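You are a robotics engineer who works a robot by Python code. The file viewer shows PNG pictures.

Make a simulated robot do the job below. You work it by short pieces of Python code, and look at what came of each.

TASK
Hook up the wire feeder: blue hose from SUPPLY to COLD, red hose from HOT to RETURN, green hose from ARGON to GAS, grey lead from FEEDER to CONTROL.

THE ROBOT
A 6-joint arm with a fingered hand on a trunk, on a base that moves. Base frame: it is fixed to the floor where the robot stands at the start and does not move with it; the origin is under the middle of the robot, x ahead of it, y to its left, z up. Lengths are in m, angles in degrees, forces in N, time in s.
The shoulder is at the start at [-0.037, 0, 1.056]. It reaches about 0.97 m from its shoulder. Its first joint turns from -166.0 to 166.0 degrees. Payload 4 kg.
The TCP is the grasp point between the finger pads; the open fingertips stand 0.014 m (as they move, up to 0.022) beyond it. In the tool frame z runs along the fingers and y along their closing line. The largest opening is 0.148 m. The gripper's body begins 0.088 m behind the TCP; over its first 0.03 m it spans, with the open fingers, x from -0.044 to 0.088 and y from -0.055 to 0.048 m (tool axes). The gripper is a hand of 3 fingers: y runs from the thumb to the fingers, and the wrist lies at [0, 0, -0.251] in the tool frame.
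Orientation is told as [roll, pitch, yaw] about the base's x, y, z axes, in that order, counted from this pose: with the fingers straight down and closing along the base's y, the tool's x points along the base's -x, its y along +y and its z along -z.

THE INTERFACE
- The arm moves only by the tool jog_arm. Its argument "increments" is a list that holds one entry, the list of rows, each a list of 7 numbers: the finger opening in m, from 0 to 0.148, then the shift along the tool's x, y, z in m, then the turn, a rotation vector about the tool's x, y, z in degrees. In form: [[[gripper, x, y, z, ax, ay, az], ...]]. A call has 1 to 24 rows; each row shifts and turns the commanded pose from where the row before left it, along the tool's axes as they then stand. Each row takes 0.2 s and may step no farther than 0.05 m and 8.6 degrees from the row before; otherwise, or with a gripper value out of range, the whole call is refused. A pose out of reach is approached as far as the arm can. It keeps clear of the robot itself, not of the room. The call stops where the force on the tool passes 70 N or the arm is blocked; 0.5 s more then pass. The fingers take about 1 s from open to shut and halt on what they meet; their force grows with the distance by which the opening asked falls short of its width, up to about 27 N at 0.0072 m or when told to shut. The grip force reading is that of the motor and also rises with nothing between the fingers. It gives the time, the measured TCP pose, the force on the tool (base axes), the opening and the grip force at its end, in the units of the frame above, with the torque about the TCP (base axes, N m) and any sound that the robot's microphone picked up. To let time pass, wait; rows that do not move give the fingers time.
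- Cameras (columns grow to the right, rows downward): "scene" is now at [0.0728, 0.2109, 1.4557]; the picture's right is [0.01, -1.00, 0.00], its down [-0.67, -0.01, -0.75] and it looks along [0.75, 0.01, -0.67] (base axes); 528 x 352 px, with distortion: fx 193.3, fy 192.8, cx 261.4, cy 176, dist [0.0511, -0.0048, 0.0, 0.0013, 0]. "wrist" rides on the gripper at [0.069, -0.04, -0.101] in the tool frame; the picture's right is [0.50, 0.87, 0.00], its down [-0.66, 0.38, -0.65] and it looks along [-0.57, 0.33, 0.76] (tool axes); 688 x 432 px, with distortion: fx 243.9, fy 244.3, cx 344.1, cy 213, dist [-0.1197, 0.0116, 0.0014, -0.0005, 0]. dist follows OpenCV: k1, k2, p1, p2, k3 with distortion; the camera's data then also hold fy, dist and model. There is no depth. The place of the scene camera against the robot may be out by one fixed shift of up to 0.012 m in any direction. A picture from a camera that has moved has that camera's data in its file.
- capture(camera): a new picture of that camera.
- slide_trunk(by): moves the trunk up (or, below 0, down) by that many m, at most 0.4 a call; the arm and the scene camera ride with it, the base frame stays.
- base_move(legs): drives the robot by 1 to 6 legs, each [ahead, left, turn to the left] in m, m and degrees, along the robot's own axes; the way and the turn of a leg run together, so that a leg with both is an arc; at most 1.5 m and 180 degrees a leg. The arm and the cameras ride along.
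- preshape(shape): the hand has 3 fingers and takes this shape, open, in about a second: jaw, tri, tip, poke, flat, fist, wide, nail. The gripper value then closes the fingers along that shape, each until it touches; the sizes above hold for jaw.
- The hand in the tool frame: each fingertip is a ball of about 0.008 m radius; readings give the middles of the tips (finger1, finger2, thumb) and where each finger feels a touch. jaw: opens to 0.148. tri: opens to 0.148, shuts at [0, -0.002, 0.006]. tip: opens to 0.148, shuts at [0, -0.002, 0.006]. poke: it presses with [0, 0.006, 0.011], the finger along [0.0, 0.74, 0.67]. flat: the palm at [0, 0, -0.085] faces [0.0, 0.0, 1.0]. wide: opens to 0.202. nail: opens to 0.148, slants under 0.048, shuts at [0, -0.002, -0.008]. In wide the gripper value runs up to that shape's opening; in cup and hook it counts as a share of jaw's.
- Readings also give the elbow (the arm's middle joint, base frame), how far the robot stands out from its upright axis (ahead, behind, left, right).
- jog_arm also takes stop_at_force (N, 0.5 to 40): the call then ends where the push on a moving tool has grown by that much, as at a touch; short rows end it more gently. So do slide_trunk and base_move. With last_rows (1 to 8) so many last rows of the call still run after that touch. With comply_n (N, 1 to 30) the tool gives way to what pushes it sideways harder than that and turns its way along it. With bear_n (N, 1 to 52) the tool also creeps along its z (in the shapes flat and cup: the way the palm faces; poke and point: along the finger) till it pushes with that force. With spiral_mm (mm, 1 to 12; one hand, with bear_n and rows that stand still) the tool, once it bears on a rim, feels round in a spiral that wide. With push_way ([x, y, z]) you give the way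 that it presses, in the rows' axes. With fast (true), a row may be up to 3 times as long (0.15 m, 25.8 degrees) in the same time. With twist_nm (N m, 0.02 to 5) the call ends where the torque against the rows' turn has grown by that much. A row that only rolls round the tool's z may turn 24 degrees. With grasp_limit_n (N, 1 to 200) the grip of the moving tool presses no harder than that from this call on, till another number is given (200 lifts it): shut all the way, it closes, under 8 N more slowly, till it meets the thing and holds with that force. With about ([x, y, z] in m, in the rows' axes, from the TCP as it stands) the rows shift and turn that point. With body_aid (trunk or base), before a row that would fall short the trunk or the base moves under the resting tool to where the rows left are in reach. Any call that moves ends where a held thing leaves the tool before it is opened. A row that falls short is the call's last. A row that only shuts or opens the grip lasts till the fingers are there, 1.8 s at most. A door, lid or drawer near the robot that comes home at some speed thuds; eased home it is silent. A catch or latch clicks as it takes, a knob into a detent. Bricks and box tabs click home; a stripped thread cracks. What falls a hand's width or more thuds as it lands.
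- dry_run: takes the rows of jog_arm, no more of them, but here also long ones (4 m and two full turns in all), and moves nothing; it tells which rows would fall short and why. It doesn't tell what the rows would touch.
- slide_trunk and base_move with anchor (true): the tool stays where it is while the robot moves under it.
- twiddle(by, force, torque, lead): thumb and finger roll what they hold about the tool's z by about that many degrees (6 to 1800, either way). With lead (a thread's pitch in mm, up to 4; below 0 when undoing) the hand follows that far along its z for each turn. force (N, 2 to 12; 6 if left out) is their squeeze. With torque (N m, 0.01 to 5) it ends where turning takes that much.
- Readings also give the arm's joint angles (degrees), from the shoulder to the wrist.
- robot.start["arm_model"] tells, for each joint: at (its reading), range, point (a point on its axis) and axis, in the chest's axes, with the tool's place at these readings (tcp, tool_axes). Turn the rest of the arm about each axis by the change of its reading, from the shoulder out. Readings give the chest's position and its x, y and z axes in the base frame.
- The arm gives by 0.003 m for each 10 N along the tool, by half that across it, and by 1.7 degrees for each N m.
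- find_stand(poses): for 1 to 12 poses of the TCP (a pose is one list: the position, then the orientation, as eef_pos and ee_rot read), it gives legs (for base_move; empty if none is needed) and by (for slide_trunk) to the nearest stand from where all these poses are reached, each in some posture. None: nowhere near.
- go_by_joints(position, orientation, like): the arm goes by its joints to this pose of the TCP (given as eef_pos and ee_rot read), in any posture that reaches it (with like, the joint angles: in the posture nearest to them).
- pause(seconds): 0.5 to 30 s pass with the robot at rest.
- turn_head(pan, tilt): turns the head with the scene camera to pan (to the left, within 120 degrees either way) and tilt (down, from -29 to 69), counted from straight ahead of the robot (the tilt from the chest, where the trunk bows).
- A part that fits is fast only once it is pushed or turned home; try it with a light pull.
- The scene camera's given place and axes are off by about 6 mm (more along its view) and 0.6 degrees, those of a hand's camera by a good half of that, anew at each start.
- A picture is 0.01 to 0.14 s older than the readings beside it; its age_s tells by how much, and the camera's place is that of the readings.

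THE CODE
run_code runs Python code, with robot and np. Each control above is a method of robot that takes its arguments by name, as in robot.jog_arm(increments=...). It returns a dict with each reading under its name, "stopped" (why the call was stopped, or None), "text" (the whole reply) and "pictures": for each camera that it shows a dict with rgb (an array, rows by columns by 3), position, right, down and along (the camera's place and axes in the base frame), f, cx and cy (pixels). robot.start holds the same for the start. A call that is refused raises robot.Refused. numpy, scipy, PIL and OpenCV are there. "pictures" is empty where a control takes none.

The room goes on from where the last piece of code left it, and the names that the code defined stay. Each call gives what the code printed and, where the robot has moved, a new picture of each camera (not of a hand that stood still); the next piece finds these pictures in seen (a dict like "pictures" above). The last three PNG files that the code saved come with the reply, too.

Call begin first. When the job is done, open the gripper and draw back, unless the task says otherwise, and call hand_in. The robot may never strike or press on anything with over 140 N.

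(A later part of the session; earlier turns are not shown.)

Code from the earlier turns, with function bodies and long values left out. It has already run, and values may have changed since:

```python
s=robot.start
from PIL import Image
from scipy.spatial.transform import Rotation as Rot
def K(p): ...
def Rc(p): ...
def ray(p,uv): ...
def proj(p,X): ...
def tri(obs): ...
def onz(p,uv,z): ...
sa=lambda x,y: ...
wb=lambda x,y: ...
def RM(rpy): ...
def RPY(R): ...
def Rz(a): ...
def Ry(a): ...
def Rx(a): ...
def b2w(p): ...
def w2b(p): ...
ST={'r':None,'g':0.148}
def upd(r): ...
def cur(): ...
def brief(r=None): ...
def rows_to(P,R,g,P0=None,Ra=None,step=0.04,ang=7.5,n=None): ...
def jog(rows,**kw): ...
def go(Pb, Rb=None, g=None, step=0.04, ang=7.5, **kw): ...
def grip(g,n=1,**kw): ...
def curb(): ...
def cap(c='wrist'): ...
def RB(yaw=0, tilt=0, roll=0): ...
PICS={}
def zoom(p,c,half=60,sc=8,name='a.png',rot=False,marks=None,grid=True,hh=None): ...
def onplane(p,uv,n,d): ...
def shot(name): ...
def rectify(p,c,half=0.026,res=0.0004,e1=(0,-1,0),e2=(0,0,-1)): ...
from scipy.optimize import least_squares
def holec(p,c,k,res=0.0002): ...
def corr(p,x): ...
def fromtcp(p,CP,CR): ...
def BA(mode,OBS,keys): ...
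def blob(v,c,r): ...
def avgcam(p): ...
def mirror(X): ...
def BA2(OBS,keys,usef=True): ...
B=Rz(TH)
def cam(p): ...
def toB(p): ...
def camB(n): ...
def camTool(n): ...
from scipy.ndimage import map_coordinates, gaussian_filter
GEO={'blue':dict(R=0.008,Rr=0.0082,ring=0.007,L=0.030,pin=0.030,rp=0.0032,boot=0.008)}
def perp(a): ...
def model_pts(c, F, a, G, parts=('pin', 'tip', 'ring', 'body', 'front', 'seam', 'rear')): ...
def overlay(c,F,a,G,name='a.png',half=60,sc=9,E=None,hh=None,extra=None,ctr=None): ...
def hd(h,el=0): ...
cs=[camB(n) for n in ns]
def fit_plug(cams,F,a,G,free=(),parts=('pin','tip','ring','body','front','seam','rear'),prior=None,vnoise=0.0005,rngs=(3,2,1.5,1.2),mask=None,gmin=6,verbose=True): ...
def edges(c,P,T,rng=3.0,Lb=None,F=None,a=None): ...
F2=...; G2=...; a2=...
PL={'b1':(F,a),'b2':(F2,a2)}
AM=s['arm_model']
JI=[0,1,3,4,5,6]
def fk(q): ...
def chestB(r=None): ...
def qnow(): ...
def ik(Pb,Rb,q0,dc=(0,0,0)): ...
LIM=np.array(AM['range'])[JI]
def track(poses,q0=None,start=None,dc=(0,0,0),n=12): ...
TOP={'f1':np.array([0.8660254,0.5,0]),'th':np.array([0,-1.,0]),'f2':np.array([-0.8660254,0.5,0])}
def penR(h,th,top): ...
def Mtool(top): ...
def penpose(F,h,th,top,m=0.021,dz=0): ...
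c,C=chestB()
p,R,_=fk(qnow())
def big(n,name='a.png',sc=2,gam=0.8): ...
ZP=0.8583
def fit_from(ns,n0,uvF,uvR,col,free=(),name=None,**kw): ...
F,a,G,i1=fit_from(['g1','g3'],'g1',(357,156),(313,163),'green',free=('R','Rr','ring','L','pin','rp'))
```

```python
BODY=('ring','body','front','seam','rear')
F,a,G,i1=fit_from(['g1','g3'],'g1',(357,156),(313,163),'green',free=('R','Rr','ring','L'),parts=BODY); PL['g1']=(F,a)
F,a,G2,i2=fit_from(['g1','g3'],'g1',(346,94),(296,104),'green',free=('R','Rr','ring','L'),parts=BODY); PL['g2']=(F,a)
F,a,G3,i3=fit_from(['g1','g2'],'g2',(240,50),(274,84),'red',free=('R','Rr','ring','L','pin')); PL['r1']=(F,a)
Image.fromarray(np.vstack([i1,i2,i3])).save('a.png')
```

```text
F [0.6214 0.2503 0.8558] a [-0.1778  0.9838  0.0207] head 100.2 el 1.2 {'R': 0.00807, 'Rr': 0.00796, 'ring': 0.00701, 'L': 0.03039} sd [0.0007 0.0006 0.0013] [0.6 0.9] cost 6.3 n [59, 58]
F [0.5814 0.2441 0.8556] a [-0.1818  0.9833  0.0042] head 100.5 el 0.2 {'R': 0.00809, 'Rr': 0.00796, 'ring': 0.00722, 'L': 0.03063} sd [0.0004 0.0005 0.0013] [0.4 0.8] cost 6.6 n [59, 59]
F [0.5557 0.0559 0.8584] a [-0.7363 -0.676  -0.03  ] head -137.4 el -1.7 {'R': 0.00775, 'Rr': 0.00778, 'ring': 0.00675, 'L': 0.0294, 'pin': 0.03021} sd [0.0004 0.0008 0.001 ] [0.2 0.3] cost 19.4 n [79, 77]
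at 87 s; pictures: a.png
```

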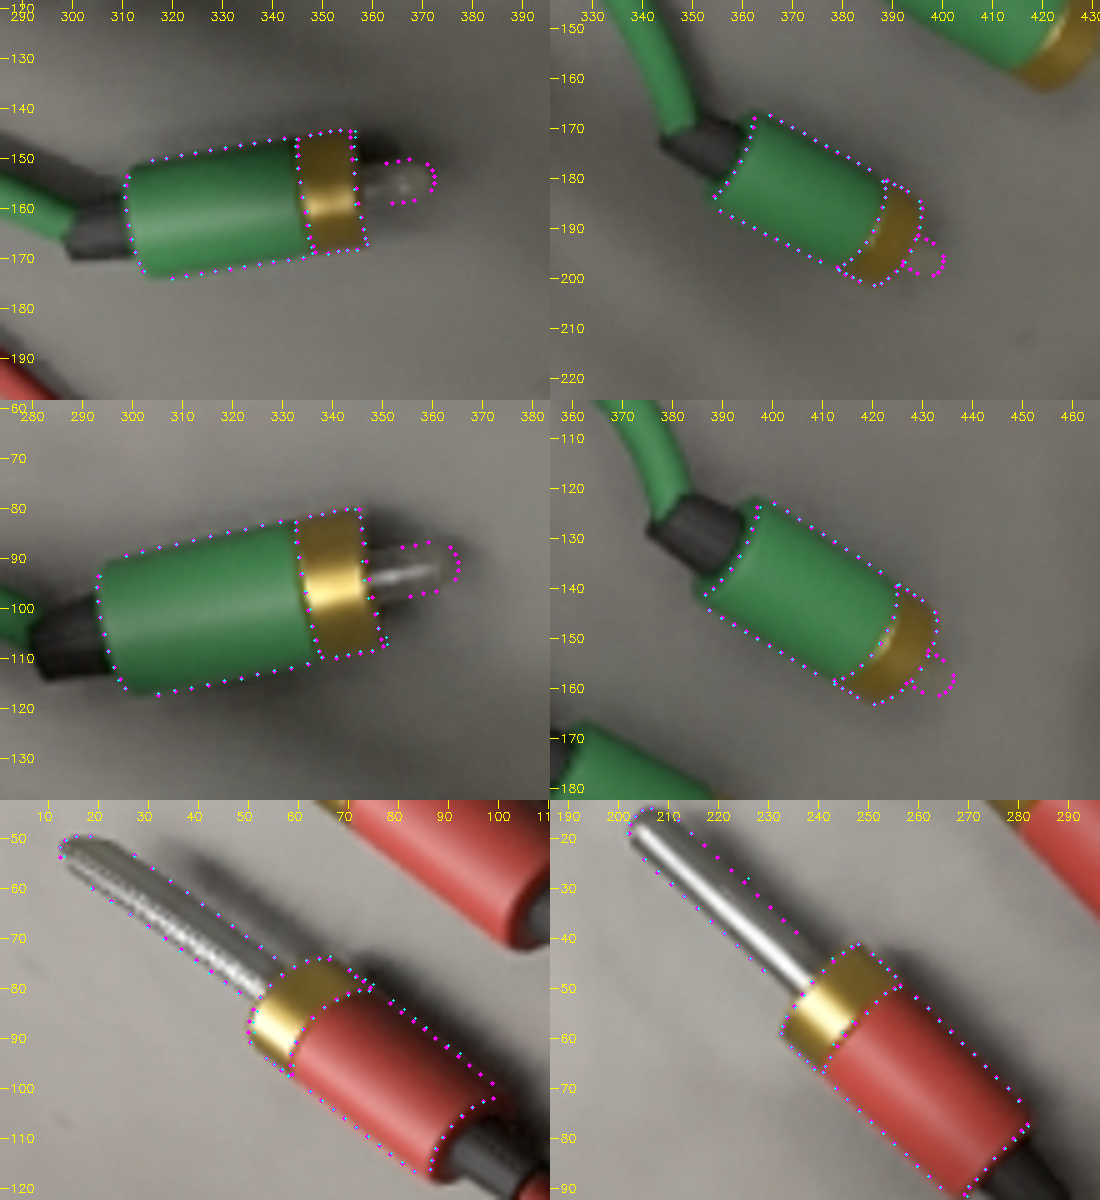

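```python
for k in GEO: GEO[k].update(R=0.00795,Rr=0.00787,ring=0.0068,L=0.0298)
GEO['green']['pin']=0.0095
ZP=0.8573
r=go([0.64,0.18,1.05],RB(0,0),g=0.04)
def head(a): return np.degrees(np.arctan2(a[1],a[0]))
def gbj(P,R,q0):
    q,e=ik(np.array(P),R,q0); print('ik',q.round(),e)
    like=[q[0],q[1],0,q[2],q[3],q[4],q[5]]
    r=upd(robot.go_by_joints(position=[float(x) for x in b2w(P)],orientation=[float(x) for x in RPY(B@R)],like=[float(x) for x in like])); brief(); print(r['joint angles']); return r
P,R=penpose(PL['g1'][0],100,52,'f1')
r=gbj(P+[0,0,0.19],R,[1,20,110,-111,-57,85])
```

```text
ik [   1.    7.  113. -126.  -74.  111.] 2.479874733633828e-10
t 93.4 posB [0.6247 0.2309 1.0559] rpy [33.0, 43.0, -24.8] F_B [0.2 0.5 0.8] T_B [-0.03 -0.    0.03] gap 0.0391 gf 0.0 stop None
[0.8, 7.1, 0.0, 112.5, -126.4, -74.3, 111.1]
at 93 s; pictures: scene, wrist
```

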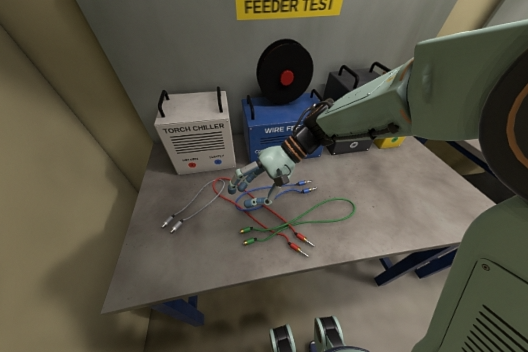

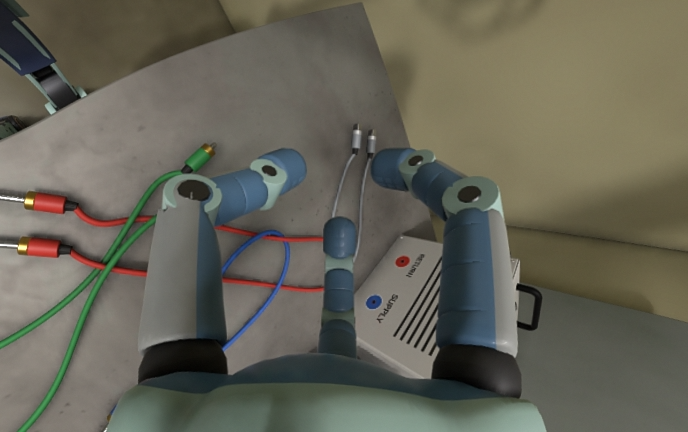

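```python
a=hd(100)
r=go(P+[0,0,0.08]-a*0.03,R,g=0.034); 
r=go(P+[0,0,0.028]-a*0.03,R,step=0.02); brief(); p=shot('h1')
def view(n,name='b.png',c=(344,170),half=130,hh=100,sc=5,marks=None):
    p=dict(PICS[n] if isinstance(n,str) else n); p['rgb']=(255*(p['rgb']/255.)**0.75).astype(np.uint8); return zoom(p,c,half,sc,name,hh=hh,marks=marks)
c=camB('h1'); overlay(c,*PL['g1'],GEO['green'],'a.png',half=70,sc=7)
print(r['fingertips'])
```

```text
t 95.4 posB [0.63   0.2018 0.896 ] rpy [32.6, 42.9, -25.3] F_B [-0.1 -0.5 -0.4] T_B [ 0.01 -0.05  0.04] gap 0.032 gf 0.0 stop None
    {"joints allow a turn about the tool's z of": [80.0, -260.0]}
[[0.0219, 0.012, 0.0064], [-0.0217, 0.012, 0.0064], [-0.0002, -0.025, 0.0063]]
at 96 s; pictures: scene, wrist, a.png
```

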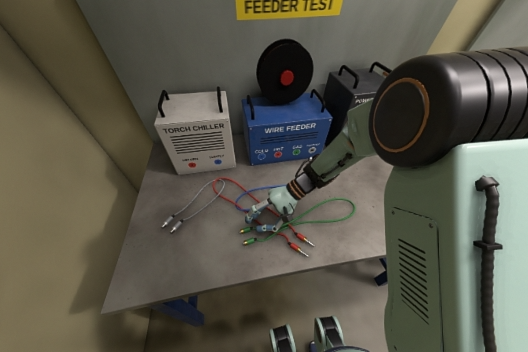

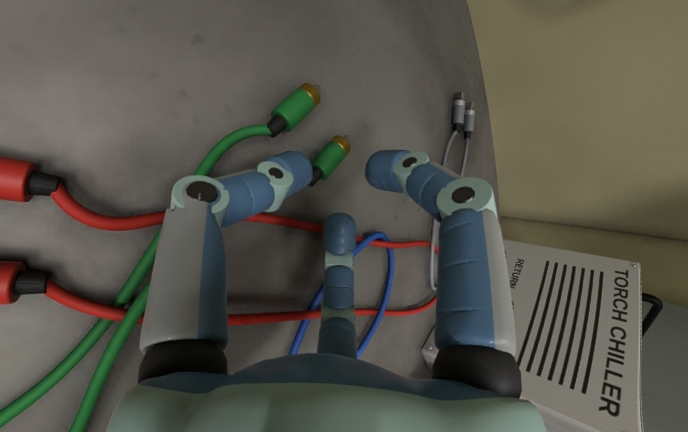

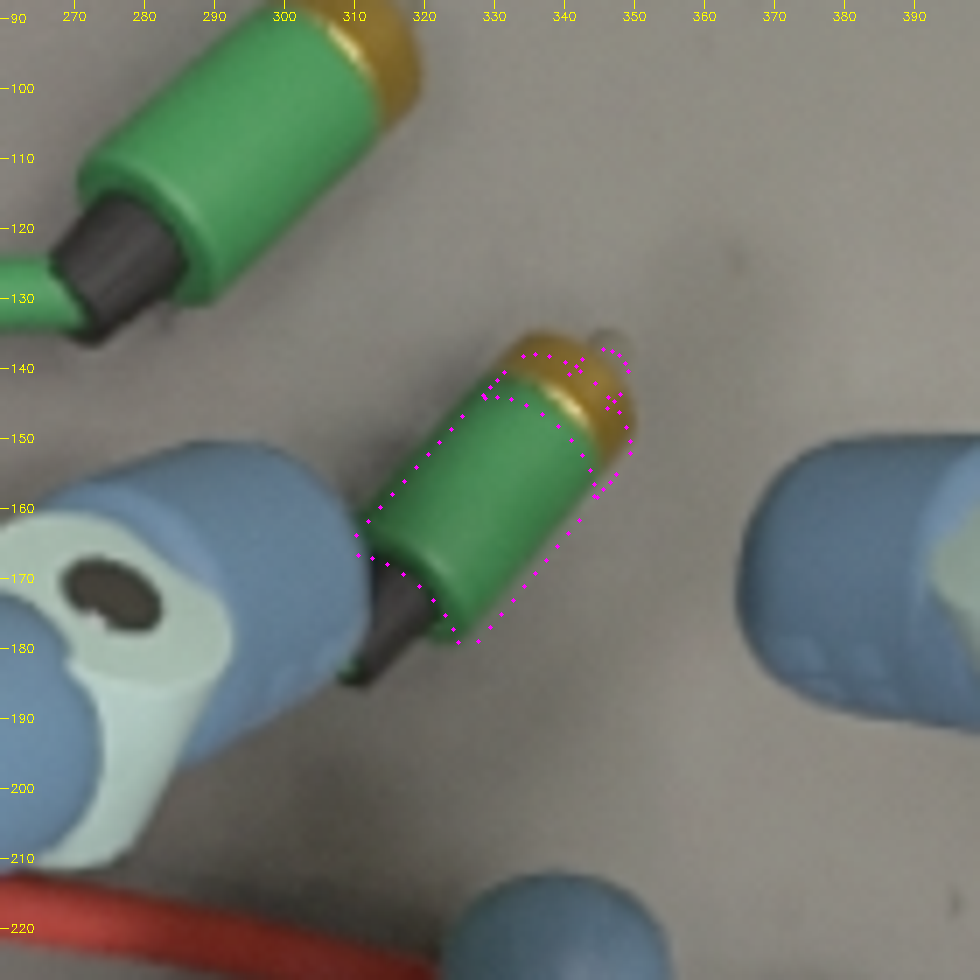

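```python
F,a,G,dv,E=fit_plug([camB(n) for n in('g1','g3','h1')],PL['g1'][0]+[0,0,0.002],PL['g1'][1],GEO['green'],parts=BODY,rngs=(4,3,2,1.5,1.2)); print(dv)
PL['g1']=(F,a)
def rel(d,g=None,n=1,**kw):
    R=curb()[1]; dt=R.T@np.array(d,float)/n
    return jog([[ST['g'] if g is None else g]+[float(x) for x in dt]+[0,0,0]]*n,**kw)
def tipsB(r=None):
    r=r or ST['r']; P,R=curb(); return np.array(r['fingertips'])@R.T+P
P,R=penpose(F,head(a),52,'f1',m=0.022)
r=go(P+[0,0,0.026],R,g=0.032,step=0.02); brief(); print(tipsB())
r=rel([0,0,-0.03],n=10,stop_at_force=3); brief(); print(tipsB())
p=shot('h2'); view('h2','a.png'); brief()
```

```text
F [0.62   0.2498 0.8579] a [-0.1756  0.9844  0.0147] head 100.1 el 0.8 {} sd [0.0003 0.0004 0.0005] [0.4 0.6] cost 15.9 n [59, 58, 59]
[[ 0.0004  0.0003  0.0002]
 [ 0.0005 -0.0009 -0.0001]
 [-0.0009  0.0006 -0.    ]]
t 96.8 posB [0.6251 0.2301 0.8933] rpy [33.1, 43.0, -25.1] F_B [-0.5  0.3 -0.5] T_B [-0.   -0.02  0.  ] gap 0.0303 gf 0.1 stop None
    {"joints allow a turn about the tool's z of": [80.0, -260.0]}
[[0.622  0.2499 0.9089]
 [0.6453 0.2312 0.8804]
 [0.6049 0.2241 0.8791]]
STOP stopped in row 9: the force on the tool changed by as much as was asked; the commanded pose now lies on the row's line, as far along as the tool got
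t 99.1 posB [0.625  0.2273 0.872 ] rpy [33.0, 43.1, -25.2] F_B [0.7 0.1 0.4] T_B [0.   0.01 0.02] gap 0.032 gf 0.0 stop stopped in row 9: the force on the tool changed by as much as was asked; the commanded pose now lies on the row's line, as far along as the tool got
    {'touch': [None, None, [-0.0051, -0.025, 0.0142]], "joints allow a turn about the tool's z of": [80.0, -260.0], 'stopped in row 9': "the force on the tool changed by as much as was asked; the commanded pose now lies on the row's line, as far along as the tool got"}
[[0.6219 0.2471 0.8876]
 [0.6472 0.2293 0.8599]
 [0.6067 0.2204 0.8606]]
t 99.7 posB [0.6249 0.227  0.8722] rpy [33.0, 43.1, -25.2] F_B [ 1.  -0.4  1.9] T_B [-0.01  0.03 -0.02] gap 0.0303 gf 0.0 stop None
    {'mean force': [0.16, -0.07, 1.66], 'touch': [None, None, [-0.0051, -0.0253, 0.0153]]}
at 100 s; pictures: scene, wrist, a.png
```

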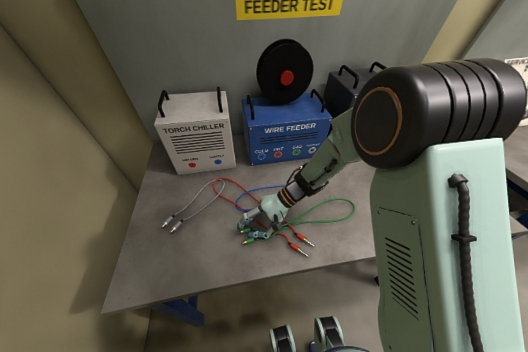

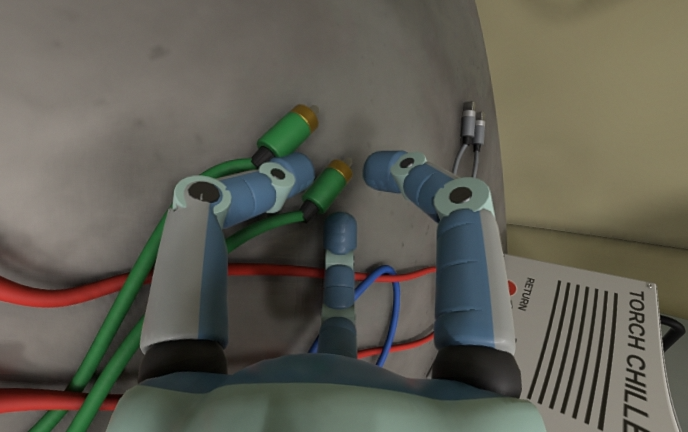

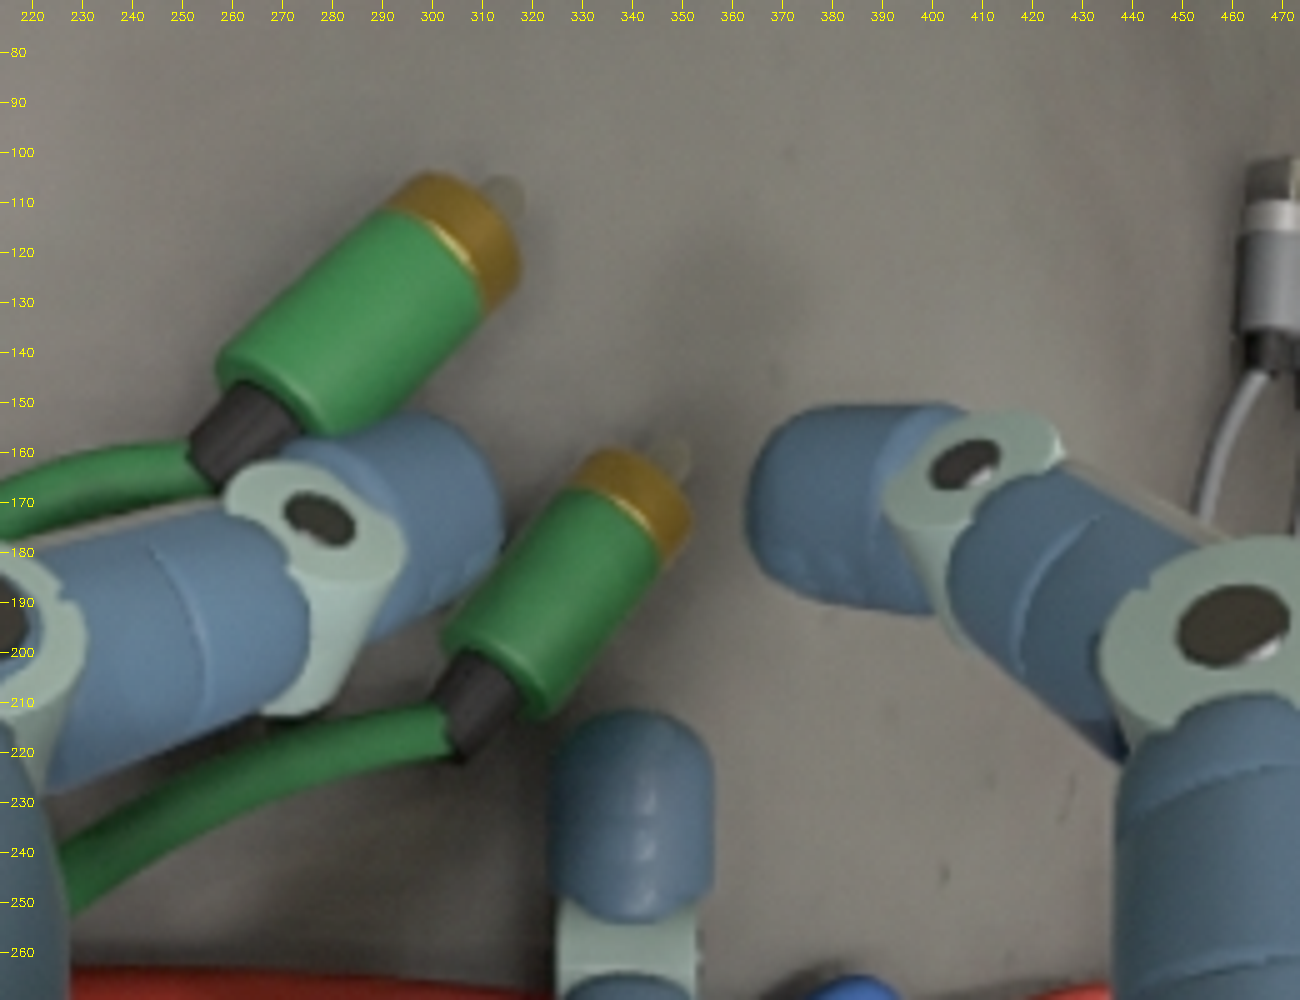

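```python
def inhand(n,col,F0=None,a0=None,top='f1',th=52,m=0.022,name='a.png',parts=None,rngs=(5,4,3,2,1.5,1.2),half=60,useprior=True):
    p=PICS[n]; c=camTool(p); tips=p['tips']; ti={'f1':0,'f2':1,'th':2}[top]; sd=[i for i in range(3) if i!=ti]
    M=tips[sd].mean(0); t=TOP[top]; Z=np.array([0,0,1.]); lat=np.cross(Z,t)
    if a0 is None:
        a0=np.cos(np.radians(th))*t+np.sin(np.radians(th))*Z; F0=M+m*a0-0.002*(np.sin(np.radians(th))*t-np.cos(np.radians(th))*Z)
    def mask(c,P,Lb):
        ok=np.ones(len(P),bool); o=c['position']
        for tp in tips:
            rad=np.r_[tp[:2]/np.linalg.norm(tp[:2]),0]
            for C in (tp,tp+0.005*rad-0.007*Z,tp+0.011*rad-0.015*Z,tp+0.017*rad-0.023*Z):
                d=P-o; L=np.linalg.norm(d,axis=1); d=d/L[:,None]; sC=d@(C-o); dist=np.linalg.norm(C-o-sC[:,None]*d,axis=1)
                ok&=~((dist<0.0108)&(sC<L+0.002))
        return ok
    def prior(F,a):
        w=M-F; w=w-(w@a)*a
        return [w@lat/0.001] if useprior else []
    if parts is None: parts=('pin','tip')+BODY if GEO[col]['pin']>0.02 else BODY
    F,a,G,dv,E=fit_plug([c],F0,a0,GEO[col],parts=parts,prior=prior,mask=mask,rngs=rngs)
    w=M-F; nn=np.cross(a,lat)
    print(' theta',round(np.degrees(np.arctan2(a[2],a@t)),1),'yaw',round(np.degrees(np.arcsin(a@lat)),1),'m',round(-w@a,4),'lat',round(-w@lat,4),'M above axis',round(-w@nn,4),'tip dists',[round(float(np.linalg.norm(np.cross(x-F,a))),4) for x in tips],'tip s',[round(float((x-F)@a),4) for x in tips])
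    overlay(c,F,a,G,name,half=half,sc=int(1080/half/2),E=E[0])
    return F,a
r=rel([0,0,-0.001],g=0.026,grasp_limit_n=12); brief(); print(r['fingertips'])
r=rel([0,0,-0.0005],g=0.0); r=grip(0,3); brief(); print(r['fingertips']); print(tipsB())
p=shot('h3'); Fh,ah=inhand('h3','green')
```

```text
t 100.5 posB [0.6231 0.2294 0.8712] rpy [33.1, 43.0, -25.1] F_B [-0.1 -0.4  0.3] T_B [ 0.    0.02 -0.02] gap 0.0253 gf 0.1 stop None
    {'touch': [None, [-0.0096, 0.0028, 0.0057], [-0.0031, -0.0104, 0.004]], "joints allow a turn about the tool's z of": [80.0, -260.0]}
[[0.0056, 0.0027, -0.0012], [-0.0101, 0.008, 0.0014], [0.0003, -0.0152, 0.0036]]
t 102.6 posB [0.6245 0.229  0.8733] rpy [33.2, 43.2, -25.0] F_B [0.1 0.6 5.3] T_B [ 0.06 -0.   -0.04] gap 0.0115 gf 12.2 stop None
    {'mean force': [-0.27, 0.41, 2.79], 'touch': [[-0.001, 0.0003, 0.0073], [-0.0068, 0.0042, 0.0095], [-0.0029, -0.008, 0.0061]], "joints allow a turn about the tool's z of": [80.0, -260.0]}
[[0.0012, 0.001, 0.0026], [-0.0096, 0.009, 0.0045], [-0.0005, -0.0117, 0.0038]]
[[0.6243 0.232  0.8729]
 [0.6368 0.2324 0.8676]
 [0.615  0.2265 0.866 ]]
F [0.0025 0.0046 0.0205] a [-0.1329  0.0549  0.9896] head 157.6 el 81.7 {} sd [0.0011 0.0008 0.0023] [1.5 3.9] cost 2.6 n [16]
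 theta 95.1 yaw 6.5 m 0.016 lat 0.0018 M above axis -0.0097 tip dists [0.0045, 0.0134, 0.0152] tip s [-0.0178, -0.0145, -0.0175]
at 104 s; pictures: scene, wrist, a.png
```

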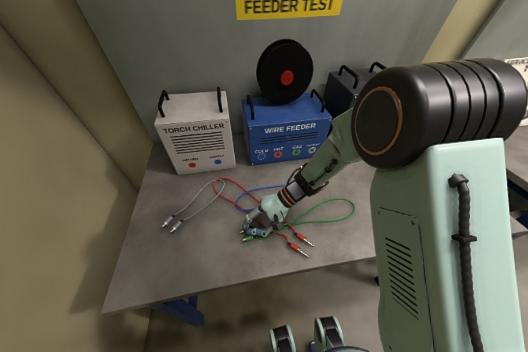

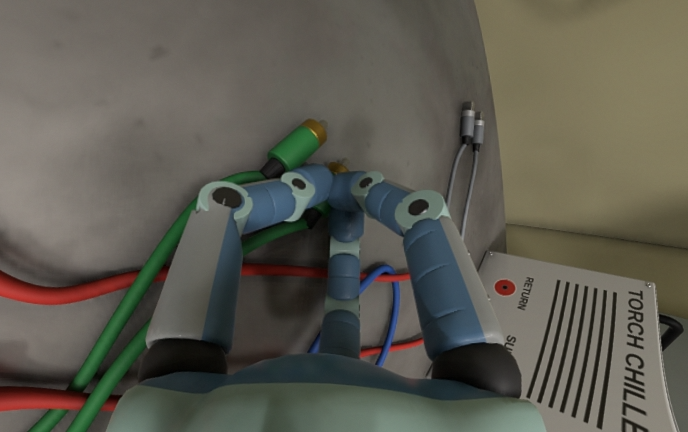

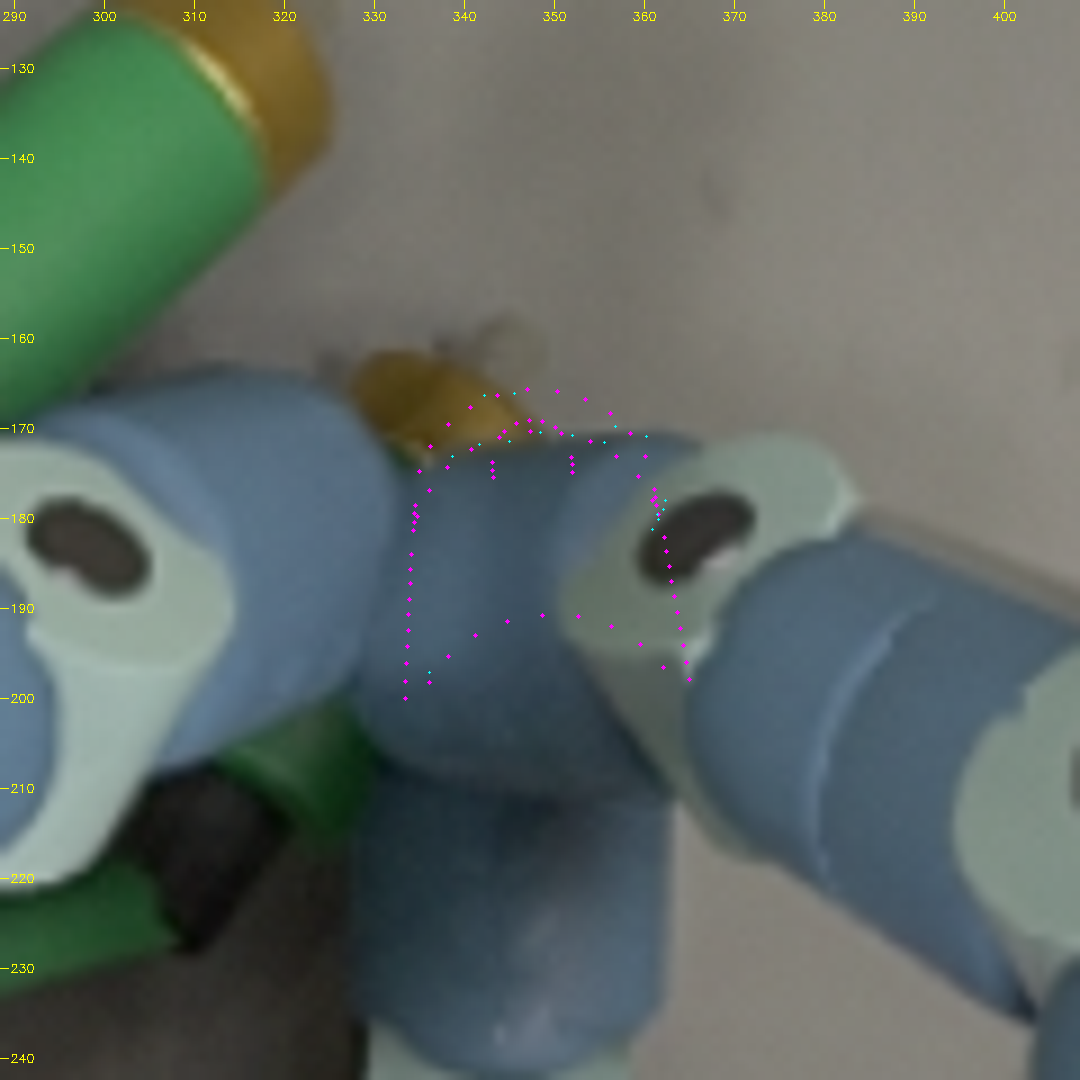

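```python
def rr(r=None):
    r=r or ST['r']; t=np.array(r['fingertips']); return 'r '+str(np.hypot(t[:,0],t[:,1]).round(4))+' z '+str(t[:,2])+' gap %.4f gf %.1f t %.1f'%(r['finger_gap'],r['gripper_force'],r['clock'])+' touch '+str(r.get('touch'))
r=rel([0,0,0.004],g=0.02); r=rel([0,0,0.02],g=0.032,n=2); r=grip(0.032,2); print(rr())
for lim in (12,200):
    for g in (0.026,0.02,0.0,0.032):
        r=rel([0,0,0.0005],g=g,grasp_limit_n=lim); print(lim,g,rr())
        r=upd(robot.pause(seconds=0.7)); print('      ',rr())
p=shot('h4')
```

```text
r [0.0246 0.0239 0.0247] z [0.006  0.0064 0.0056] gap 0.0319 gf 0.1 t 108.9 touch None
12 0.026 r [0.0204 0.0215 0.0215] z [0.0061 0.006  0.0062] gap 0.0254 gf 0.0 t 110.1 touch None
       r [0.0211 0.0215 0.0215] z [0.0058 0.006  0.0062] gap 0.0256 gf 0.1 t 110.8 touch None
12 0.02 r [0.0092 0.0082 0.012 ] z [0.0015 0.0018 0.0031] gap 0.0196 gf 0.1 t 111.9 touch None
       r [0.0185 0.0176 0.0177] z [0.006  0.0064 0.0067] gap 0.0197 gf 0.2 t 112.6 touch None
12 0.0 r [0.0065 0.0077 0.007 ] z [0.0065 0.006  0.0065] gap 0.0000 gf 11.9 t 113.9 touch None
       r [0.0054 0.0067 0.0062] z [0.0071 0.0059 0.0059] gap 0.0000 gf 12.4 t 114.6 touch None
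12 0.032 r [0.0227 0.0241 0.0242] z [0.0057 0.0059 0.0062] gap 0.0312 gf 0.2 t 115.6 touch None
       r [0.0227 0.0241 0.0242] z [0.0057 0.0059 0.0062] gap 0.0314 gf 0.1 t 116.3 touch None
200 0.026 r [0.02   0.0196 0.0206] z [0.006  0.0053 0.0061] gap 0.0268 gf 0.1 t 117.4 touch None
       r [0.0208 0.0209 0.0206] z [0.0062 0.0058 0.0061] gap 0.0261 gf 0.1 t 118.1 touch None
200 0.02 r [0.017  0.0162 0.0179] z [0.0051 0.0057 0.0059] gap 0.0192 gf 0.0 t 119.2 touch None
       r [0.0182 0.0174 0.0179] z [0.0055 0.0063 0.0059] gap 0.0193 gf 0.0 t 119.9 touch None
200 0.0 r [0.0068 0.006  0.0054] z [0.0061 0.0061 0.0058] gap 0.0000 gf 26.9 t 121.2 touch None
       r [0.0065 0.006  0.0054] z [0.006  0.0061 0.0058] gap 0.0000 gf 27.0 t 121.9 touch None
200 0.032 r [0.0239 0.0242 0.024 ] z [0.0061 0.0066 0.0064] gap 0.0318 gf 0.1 t 122.9 touch None
       r [0.0239 0.0242 0.024 ] z [0.0061 0.0066 0.0064] gap 0.0317 gf 0.2 t 123.6 touch None
at 124 s; pictures: scene, wrist
```

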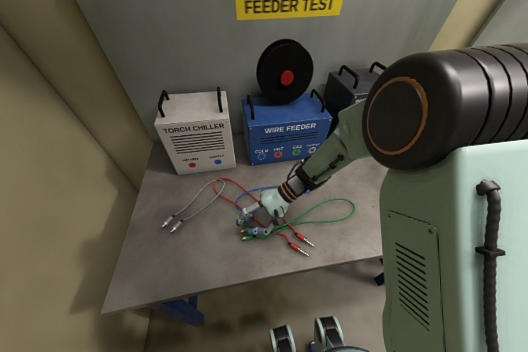

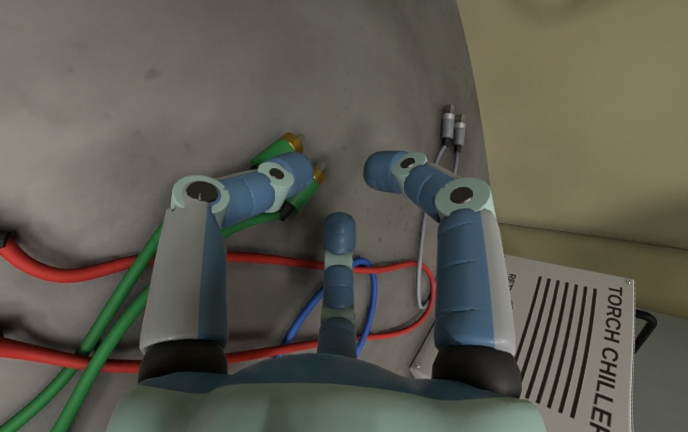

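```python
def look_plug(key,col,th,top='f1',m=0.022,back=0.032,up=0.026,g=0.03,name='a.png',rngs=(6,5,4,3,2,1.5,1.2),move=True,tag=None):
    F,a=PL[key]; h=head(a); F=np.array([F[0],F[1],ZP])
    P,R=penpose(F,h,th,top,m)
    if move: r=go(P+[0,0,up]-hd(h)*back,R,g=g,step=0.025)
    tag=tag or 'L%d'%len(PICS); p=shot(tag); return refit(key,col,tag,name,rngs)
def fmask(p):
    Pt,Rt=p['tcp']; Pt=w2b(Pt);Rt=B.T@Rt; Z=np.array([0,0,1.]); Cs=[]
    for tp in p['tips']:
        rad=np.r_[tp[:2]/np.linalg.norm(tp[:2]),0]
        Cs+=[Rt@C+Pt for C in (tp,tp+0.005*rad-0.007*Z,tp+0.011*rad-0.015*Z,tp+0.017*rad-0.023*Z,tp+0.023*rad-0.031*Z,tp+0.03*rad-0.042*Z)]
    def mask(c,P,Lb):
        ok=np.ones(len(P),bool); o=c['position']
        for C in Cs:
            d=P-o; L=np.linalg.norm(d,axis=1); d=d/L[:,None]; sC=d@(C-o); dist=np.linalg.norm(C-o-sC[:,None]*d,axis=1)
            ok&=~((dist<0.0112)&(sC<L+0.002))
        return ok
    return mask
def refit(key,col,tag,name='a.png',rngs=(6,5,4,3,2,1.5,1.2),uv=None):
    c=camB(tag); F,a=PL[key]; F=np.array([F[0],F[1],ZP]); a=hd(head(a))
    if uv is not None:
        F=onz(c,uv[0],ZP); a=F-onz(c,uv[1],ZP)
    parts=('pin','tip')+BODY if GEO[col]['pin']>0.02 else BODY
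    F,a,G,dv,E=fit_plug([c],F,a,GEO[col],parts=parts,prior=lambda F,a:[(F[2]-ZP)/0.0006,(F[2]-0.03*a[2]-ZP)/0.0006],mask=fmask(PICS[tag]),rngs=rngs)
    overlay(c,F,a,G,name,half=70,sc=7,E=E[0]); PL[key]=(F,a); return F,a
ZP=0.858
F,a=look_plug('g1','green',45)
```

```text
F [0.6198 0.2493 0.8579] a [-0.191   0.9816  0.0061] head 101.0 el 0.4 {} sd [0.0002 0.0003 0.0004] [0.5 0.6] cost 4.4 n [59]
at 125 s; pictures: scene, wrist, a.png
```

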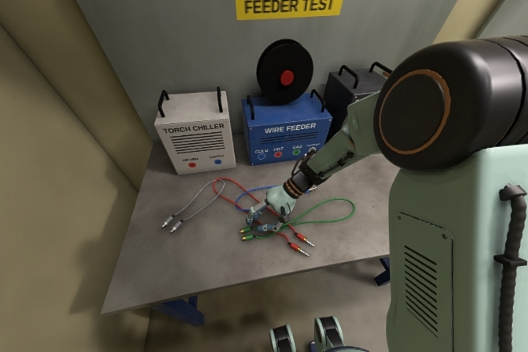

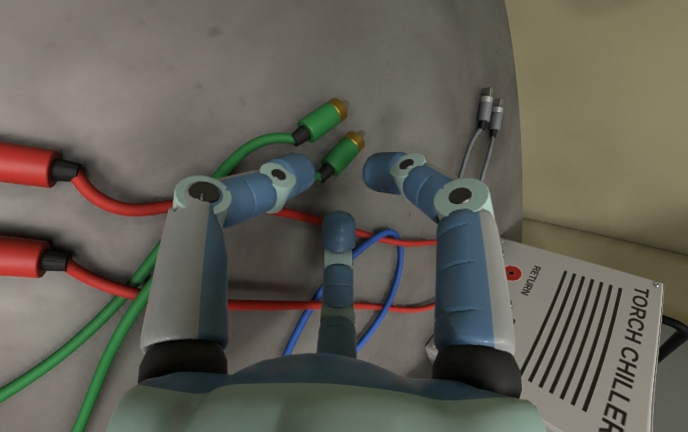

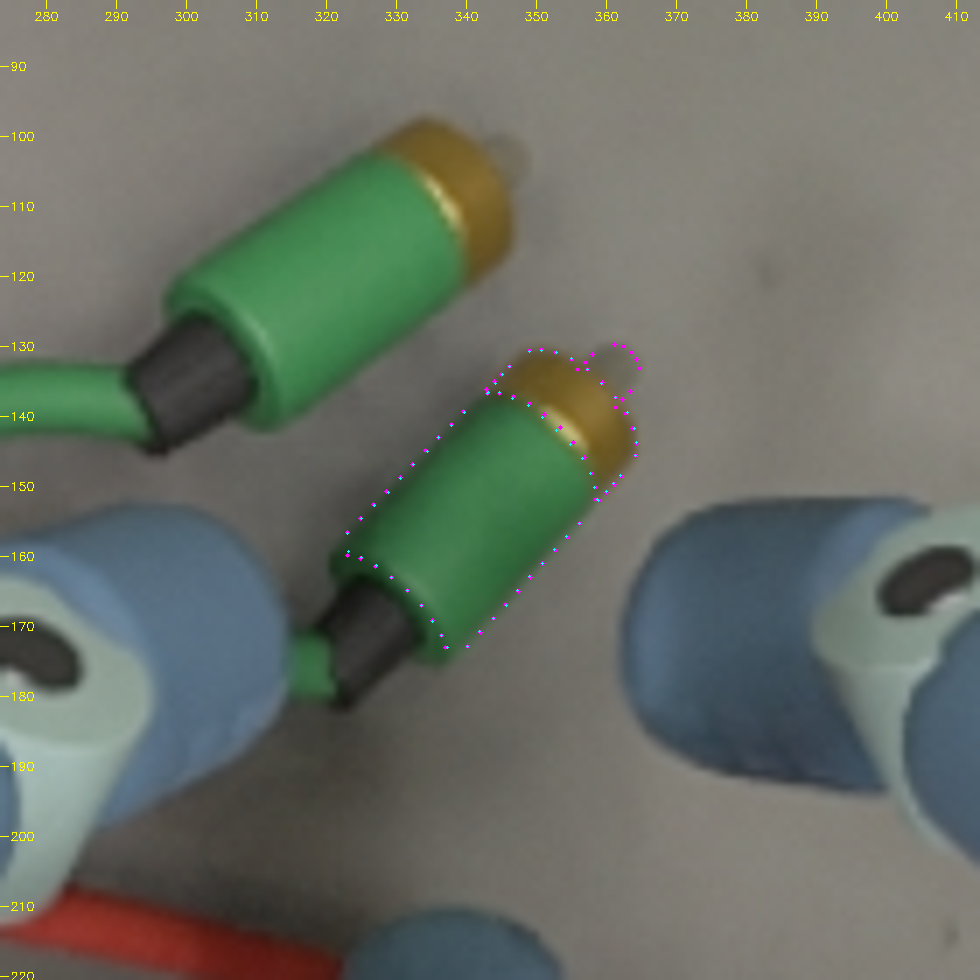

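```python
tag=list(PICS)[-1]
F2,a2=refit('g2','green',tag,uv=((337,110),(305,131)))
F,a=PL['g1']; l=np.cross([0,0,1],a)
print([( (X-F)@a,(X-F)@l) for X in (F2,F2-0.03*a2)])
```

```text
F [0.5953 0.2454 0.8579] a [-0.0599  0.9981 -0.0133] head 93.4 el -0.8 {} sd [0.0001 0.0003 0.0003] [0.3 0.5] cost 3.7 n [59]
[(np.float64(0.0009153602613691127), np.float64(0.024787597692093658)), (np.float64(-0.028816939620603773), np.float64(0.028743810991128667))]
at 125 s; pictures: a.png
```

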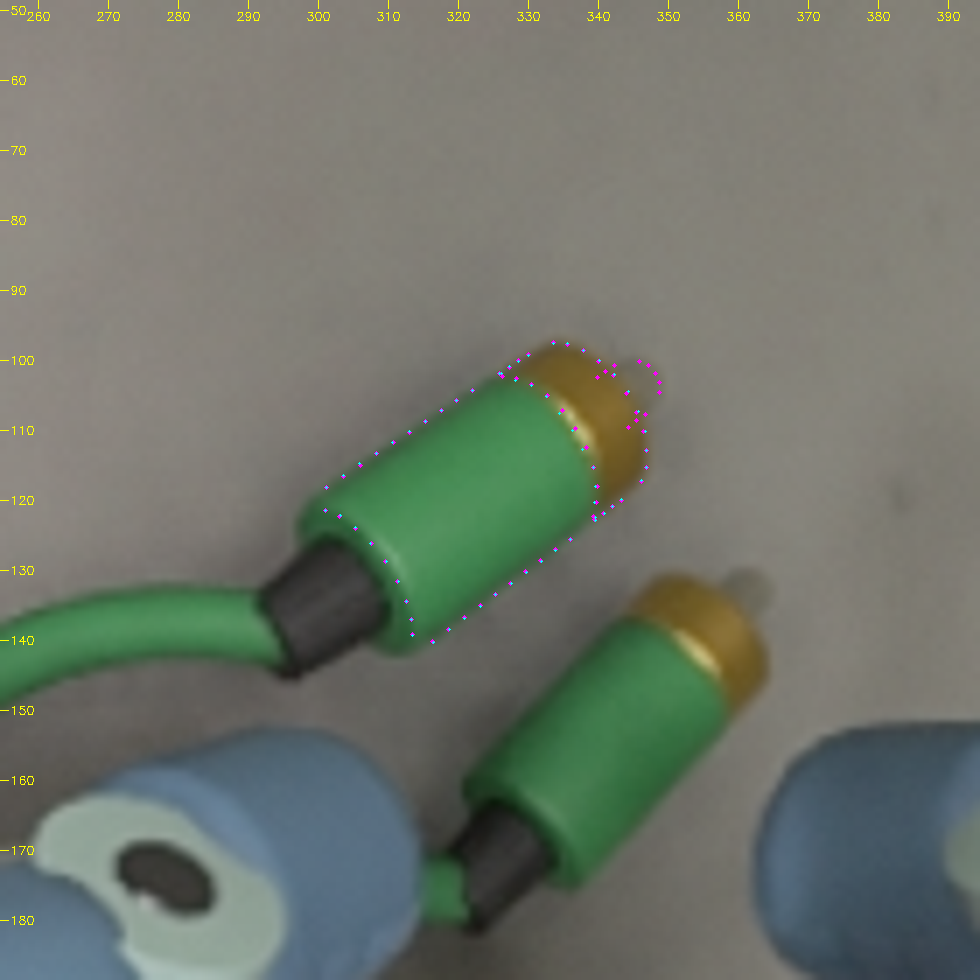

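```python
def Mtool(top): return -0.0100*TOP[top]+np.array([0,0,0.006])
F,a=PL['g1']; l=np.cross([0,0,1],a)
P,R=penpose([F[0],F[1],0.8603],head(a),45,'f1',m=0.022)
r=go(P+[0,0,0.024]-l*0.004,R,g=0.03,step=0.02)
r=rel([0,0,-0.015],n=5,stop_at_force=3); brief()
r=go(P+[0,0,0.006],R,step=0.003,stop_at_force=3); brief()
r=rel([0,0,-0.009],n=6,stop_at_force=2.5); brief(); print(tipsB())
p=shot('h5'); view('h5','a.png',c=(340,180),half=90,hh=70,sc=7); brief()
```

```text
t 127.6 posB [0.6268 0.2309 0.8824] rpy [26.8, 37.9, -27.9] F_B [-0.  -0.1 -0.3] T_B [0.02 0.02 0.  ] gap 0.0304 gf 0.1 stop None
    {"joints allow a turn about the tool's z of": [70.0, -260.0]}
t 128.5 posB [0.623  0.2323 0.877 ] rpy [26.7, 37.9, -27.9] F_B [ 1.2 -0.1 -0.7] T_B [-0.04  0.01 -0.01] gap 0.0304 gf 0.0 stop None
    {"joints allow a turn about the tool's z of": [70.0, -260.0]}
STOP stopped in row 6: the force on the tool changed by as much as was asked; the commanded pose now lies on the row's line, as far along as the tool got
t 130.2 posB [0.6215 0.2323 0.8721] rpy [26.7, 37.9, -27.9] F_B [ 1.2 -0.1  2.6] T_B [-0.02  0.02 -0.03] gap 0.0293 gf 0.0 stop stopped in row 6: the force on the tool changed by as much as was asked; the commanded pose now lies on the row's line, as far along as the tool got
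    {'touch': [None, None, [-0.0043, -0.0241, 0.0132]], "joints allow a turn about the tool's z of": [80.0, -260.0], 'stopped in row 6': "the force on the tool changed by as much as was asked; the commanded pose now lies on the row's line, as far along as the tool got"}
[[0.6184 0.2523 0.885 ]
 [0.6412 0.2321 0.8593]
 [0.6027 0.2253 0.8598]]
t 130.8 posB [0.6216 0.2323 0.8723] rpy [26.7, 37.9, -27.9] F_B [1.2 0.5 2.2] T_B [-0.02  0.06  0.03] gap 0.0293 gf 0.0 stop None
    {'mean force': [0.6, -0.04, 2.18], 'touch': [None, None, [-0.0033, -0.0233, 0.015]]}
at 131 s; pictures: scene, wrist, a.png
```

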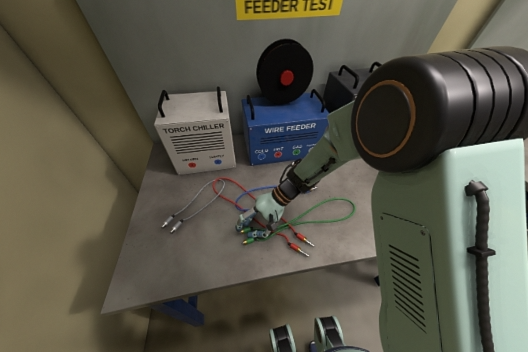

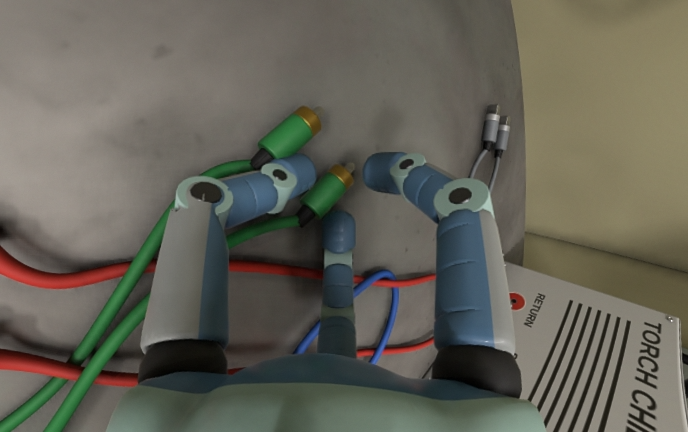

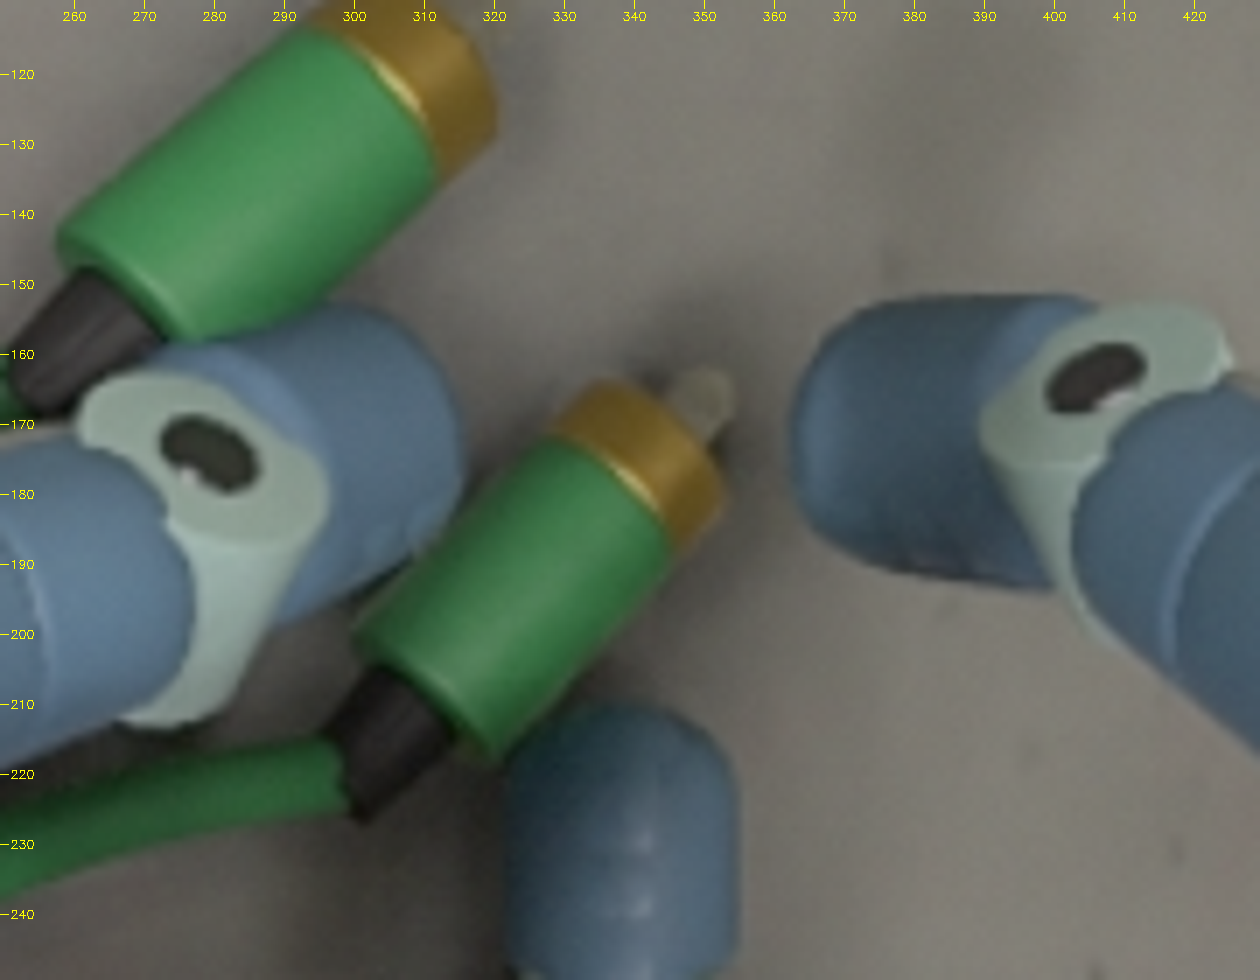

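```python
def tool(d): return [float(x) for x in curb()[1].T@np.array(d,float)]
r=grip(0.0,1,grasp_limit_n=5,bear_n=3,push_way=tool([0,0,-1])); brief(); print(rr()); print(tipsB())
p=shot('h6'); view('h6','a.png',c=(340,180),half=90,hh=70,sc=7); brief(); print(rr()); print(tipsB())
```

```text
t 132.7 posB [0.6219 0.232  0.8718] rpy [26.5, 37.9, -28.0] F_B [0.7 0.4 4.6] T_B [0.06 0.01 0.  ] gap 0.0117 gf 5.0 stop None
    {'touch': [[0.0045, 0.0029, 0.014], [-0.0107, 0.0017, 0.0076], [-0.0045, -0.0105, 0.0074]], "joints allow a turn about the tool's z of": [80.0, -260.0]}
r [0.0078 0.0145 0.0148] z [0.0056 0.0065 0.006 ] gap 0.0117 gf 5.0 t 132.7 touch [[0.0045, 0.0029, 0.014], [-0.0107, 0.0017, 0.0076], [-0.0045, -0.0105, 0.0074]]
[[0.6202 0.2413 0.8734]
 [0.6347 0.2348 0.8628]
 [0.6096 0.2285 0.8622]]
t 133.4 posB [0.6219 0.232  0.8717] rpy [26.4, 37.8, -28.1] F_B [0.2 0.7 4. ] T_B [0.06 0.03 0.01] gap 0.0117 gf 4.9 stop None
    {'mean force': [-0.14, 0.23, 4.62], 'touch': [[0.0053, 0.0032, 0.0133], [-0.0094, 0.0028, 0.007], [-0.0045, -0.0116, 0.0069]]}
r [0.0071 0.0142 0.0148] z [0.0051 0.006  0.006 ] gap 0.0117 gf 4.9 t 133.4 touch [[0.0053, 0.0032, 0.0133], [-0.0094, 0.0028, 0.007], [-0.0045, -0.0116, 0.0069]]
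[[0.6211 0.2406 0.8731]
 [0.6348 0.2351 0.8638]
 [0.6096 0.2285 0.8621]]
at 133 s; pictures: scene, wrist, a.png
```

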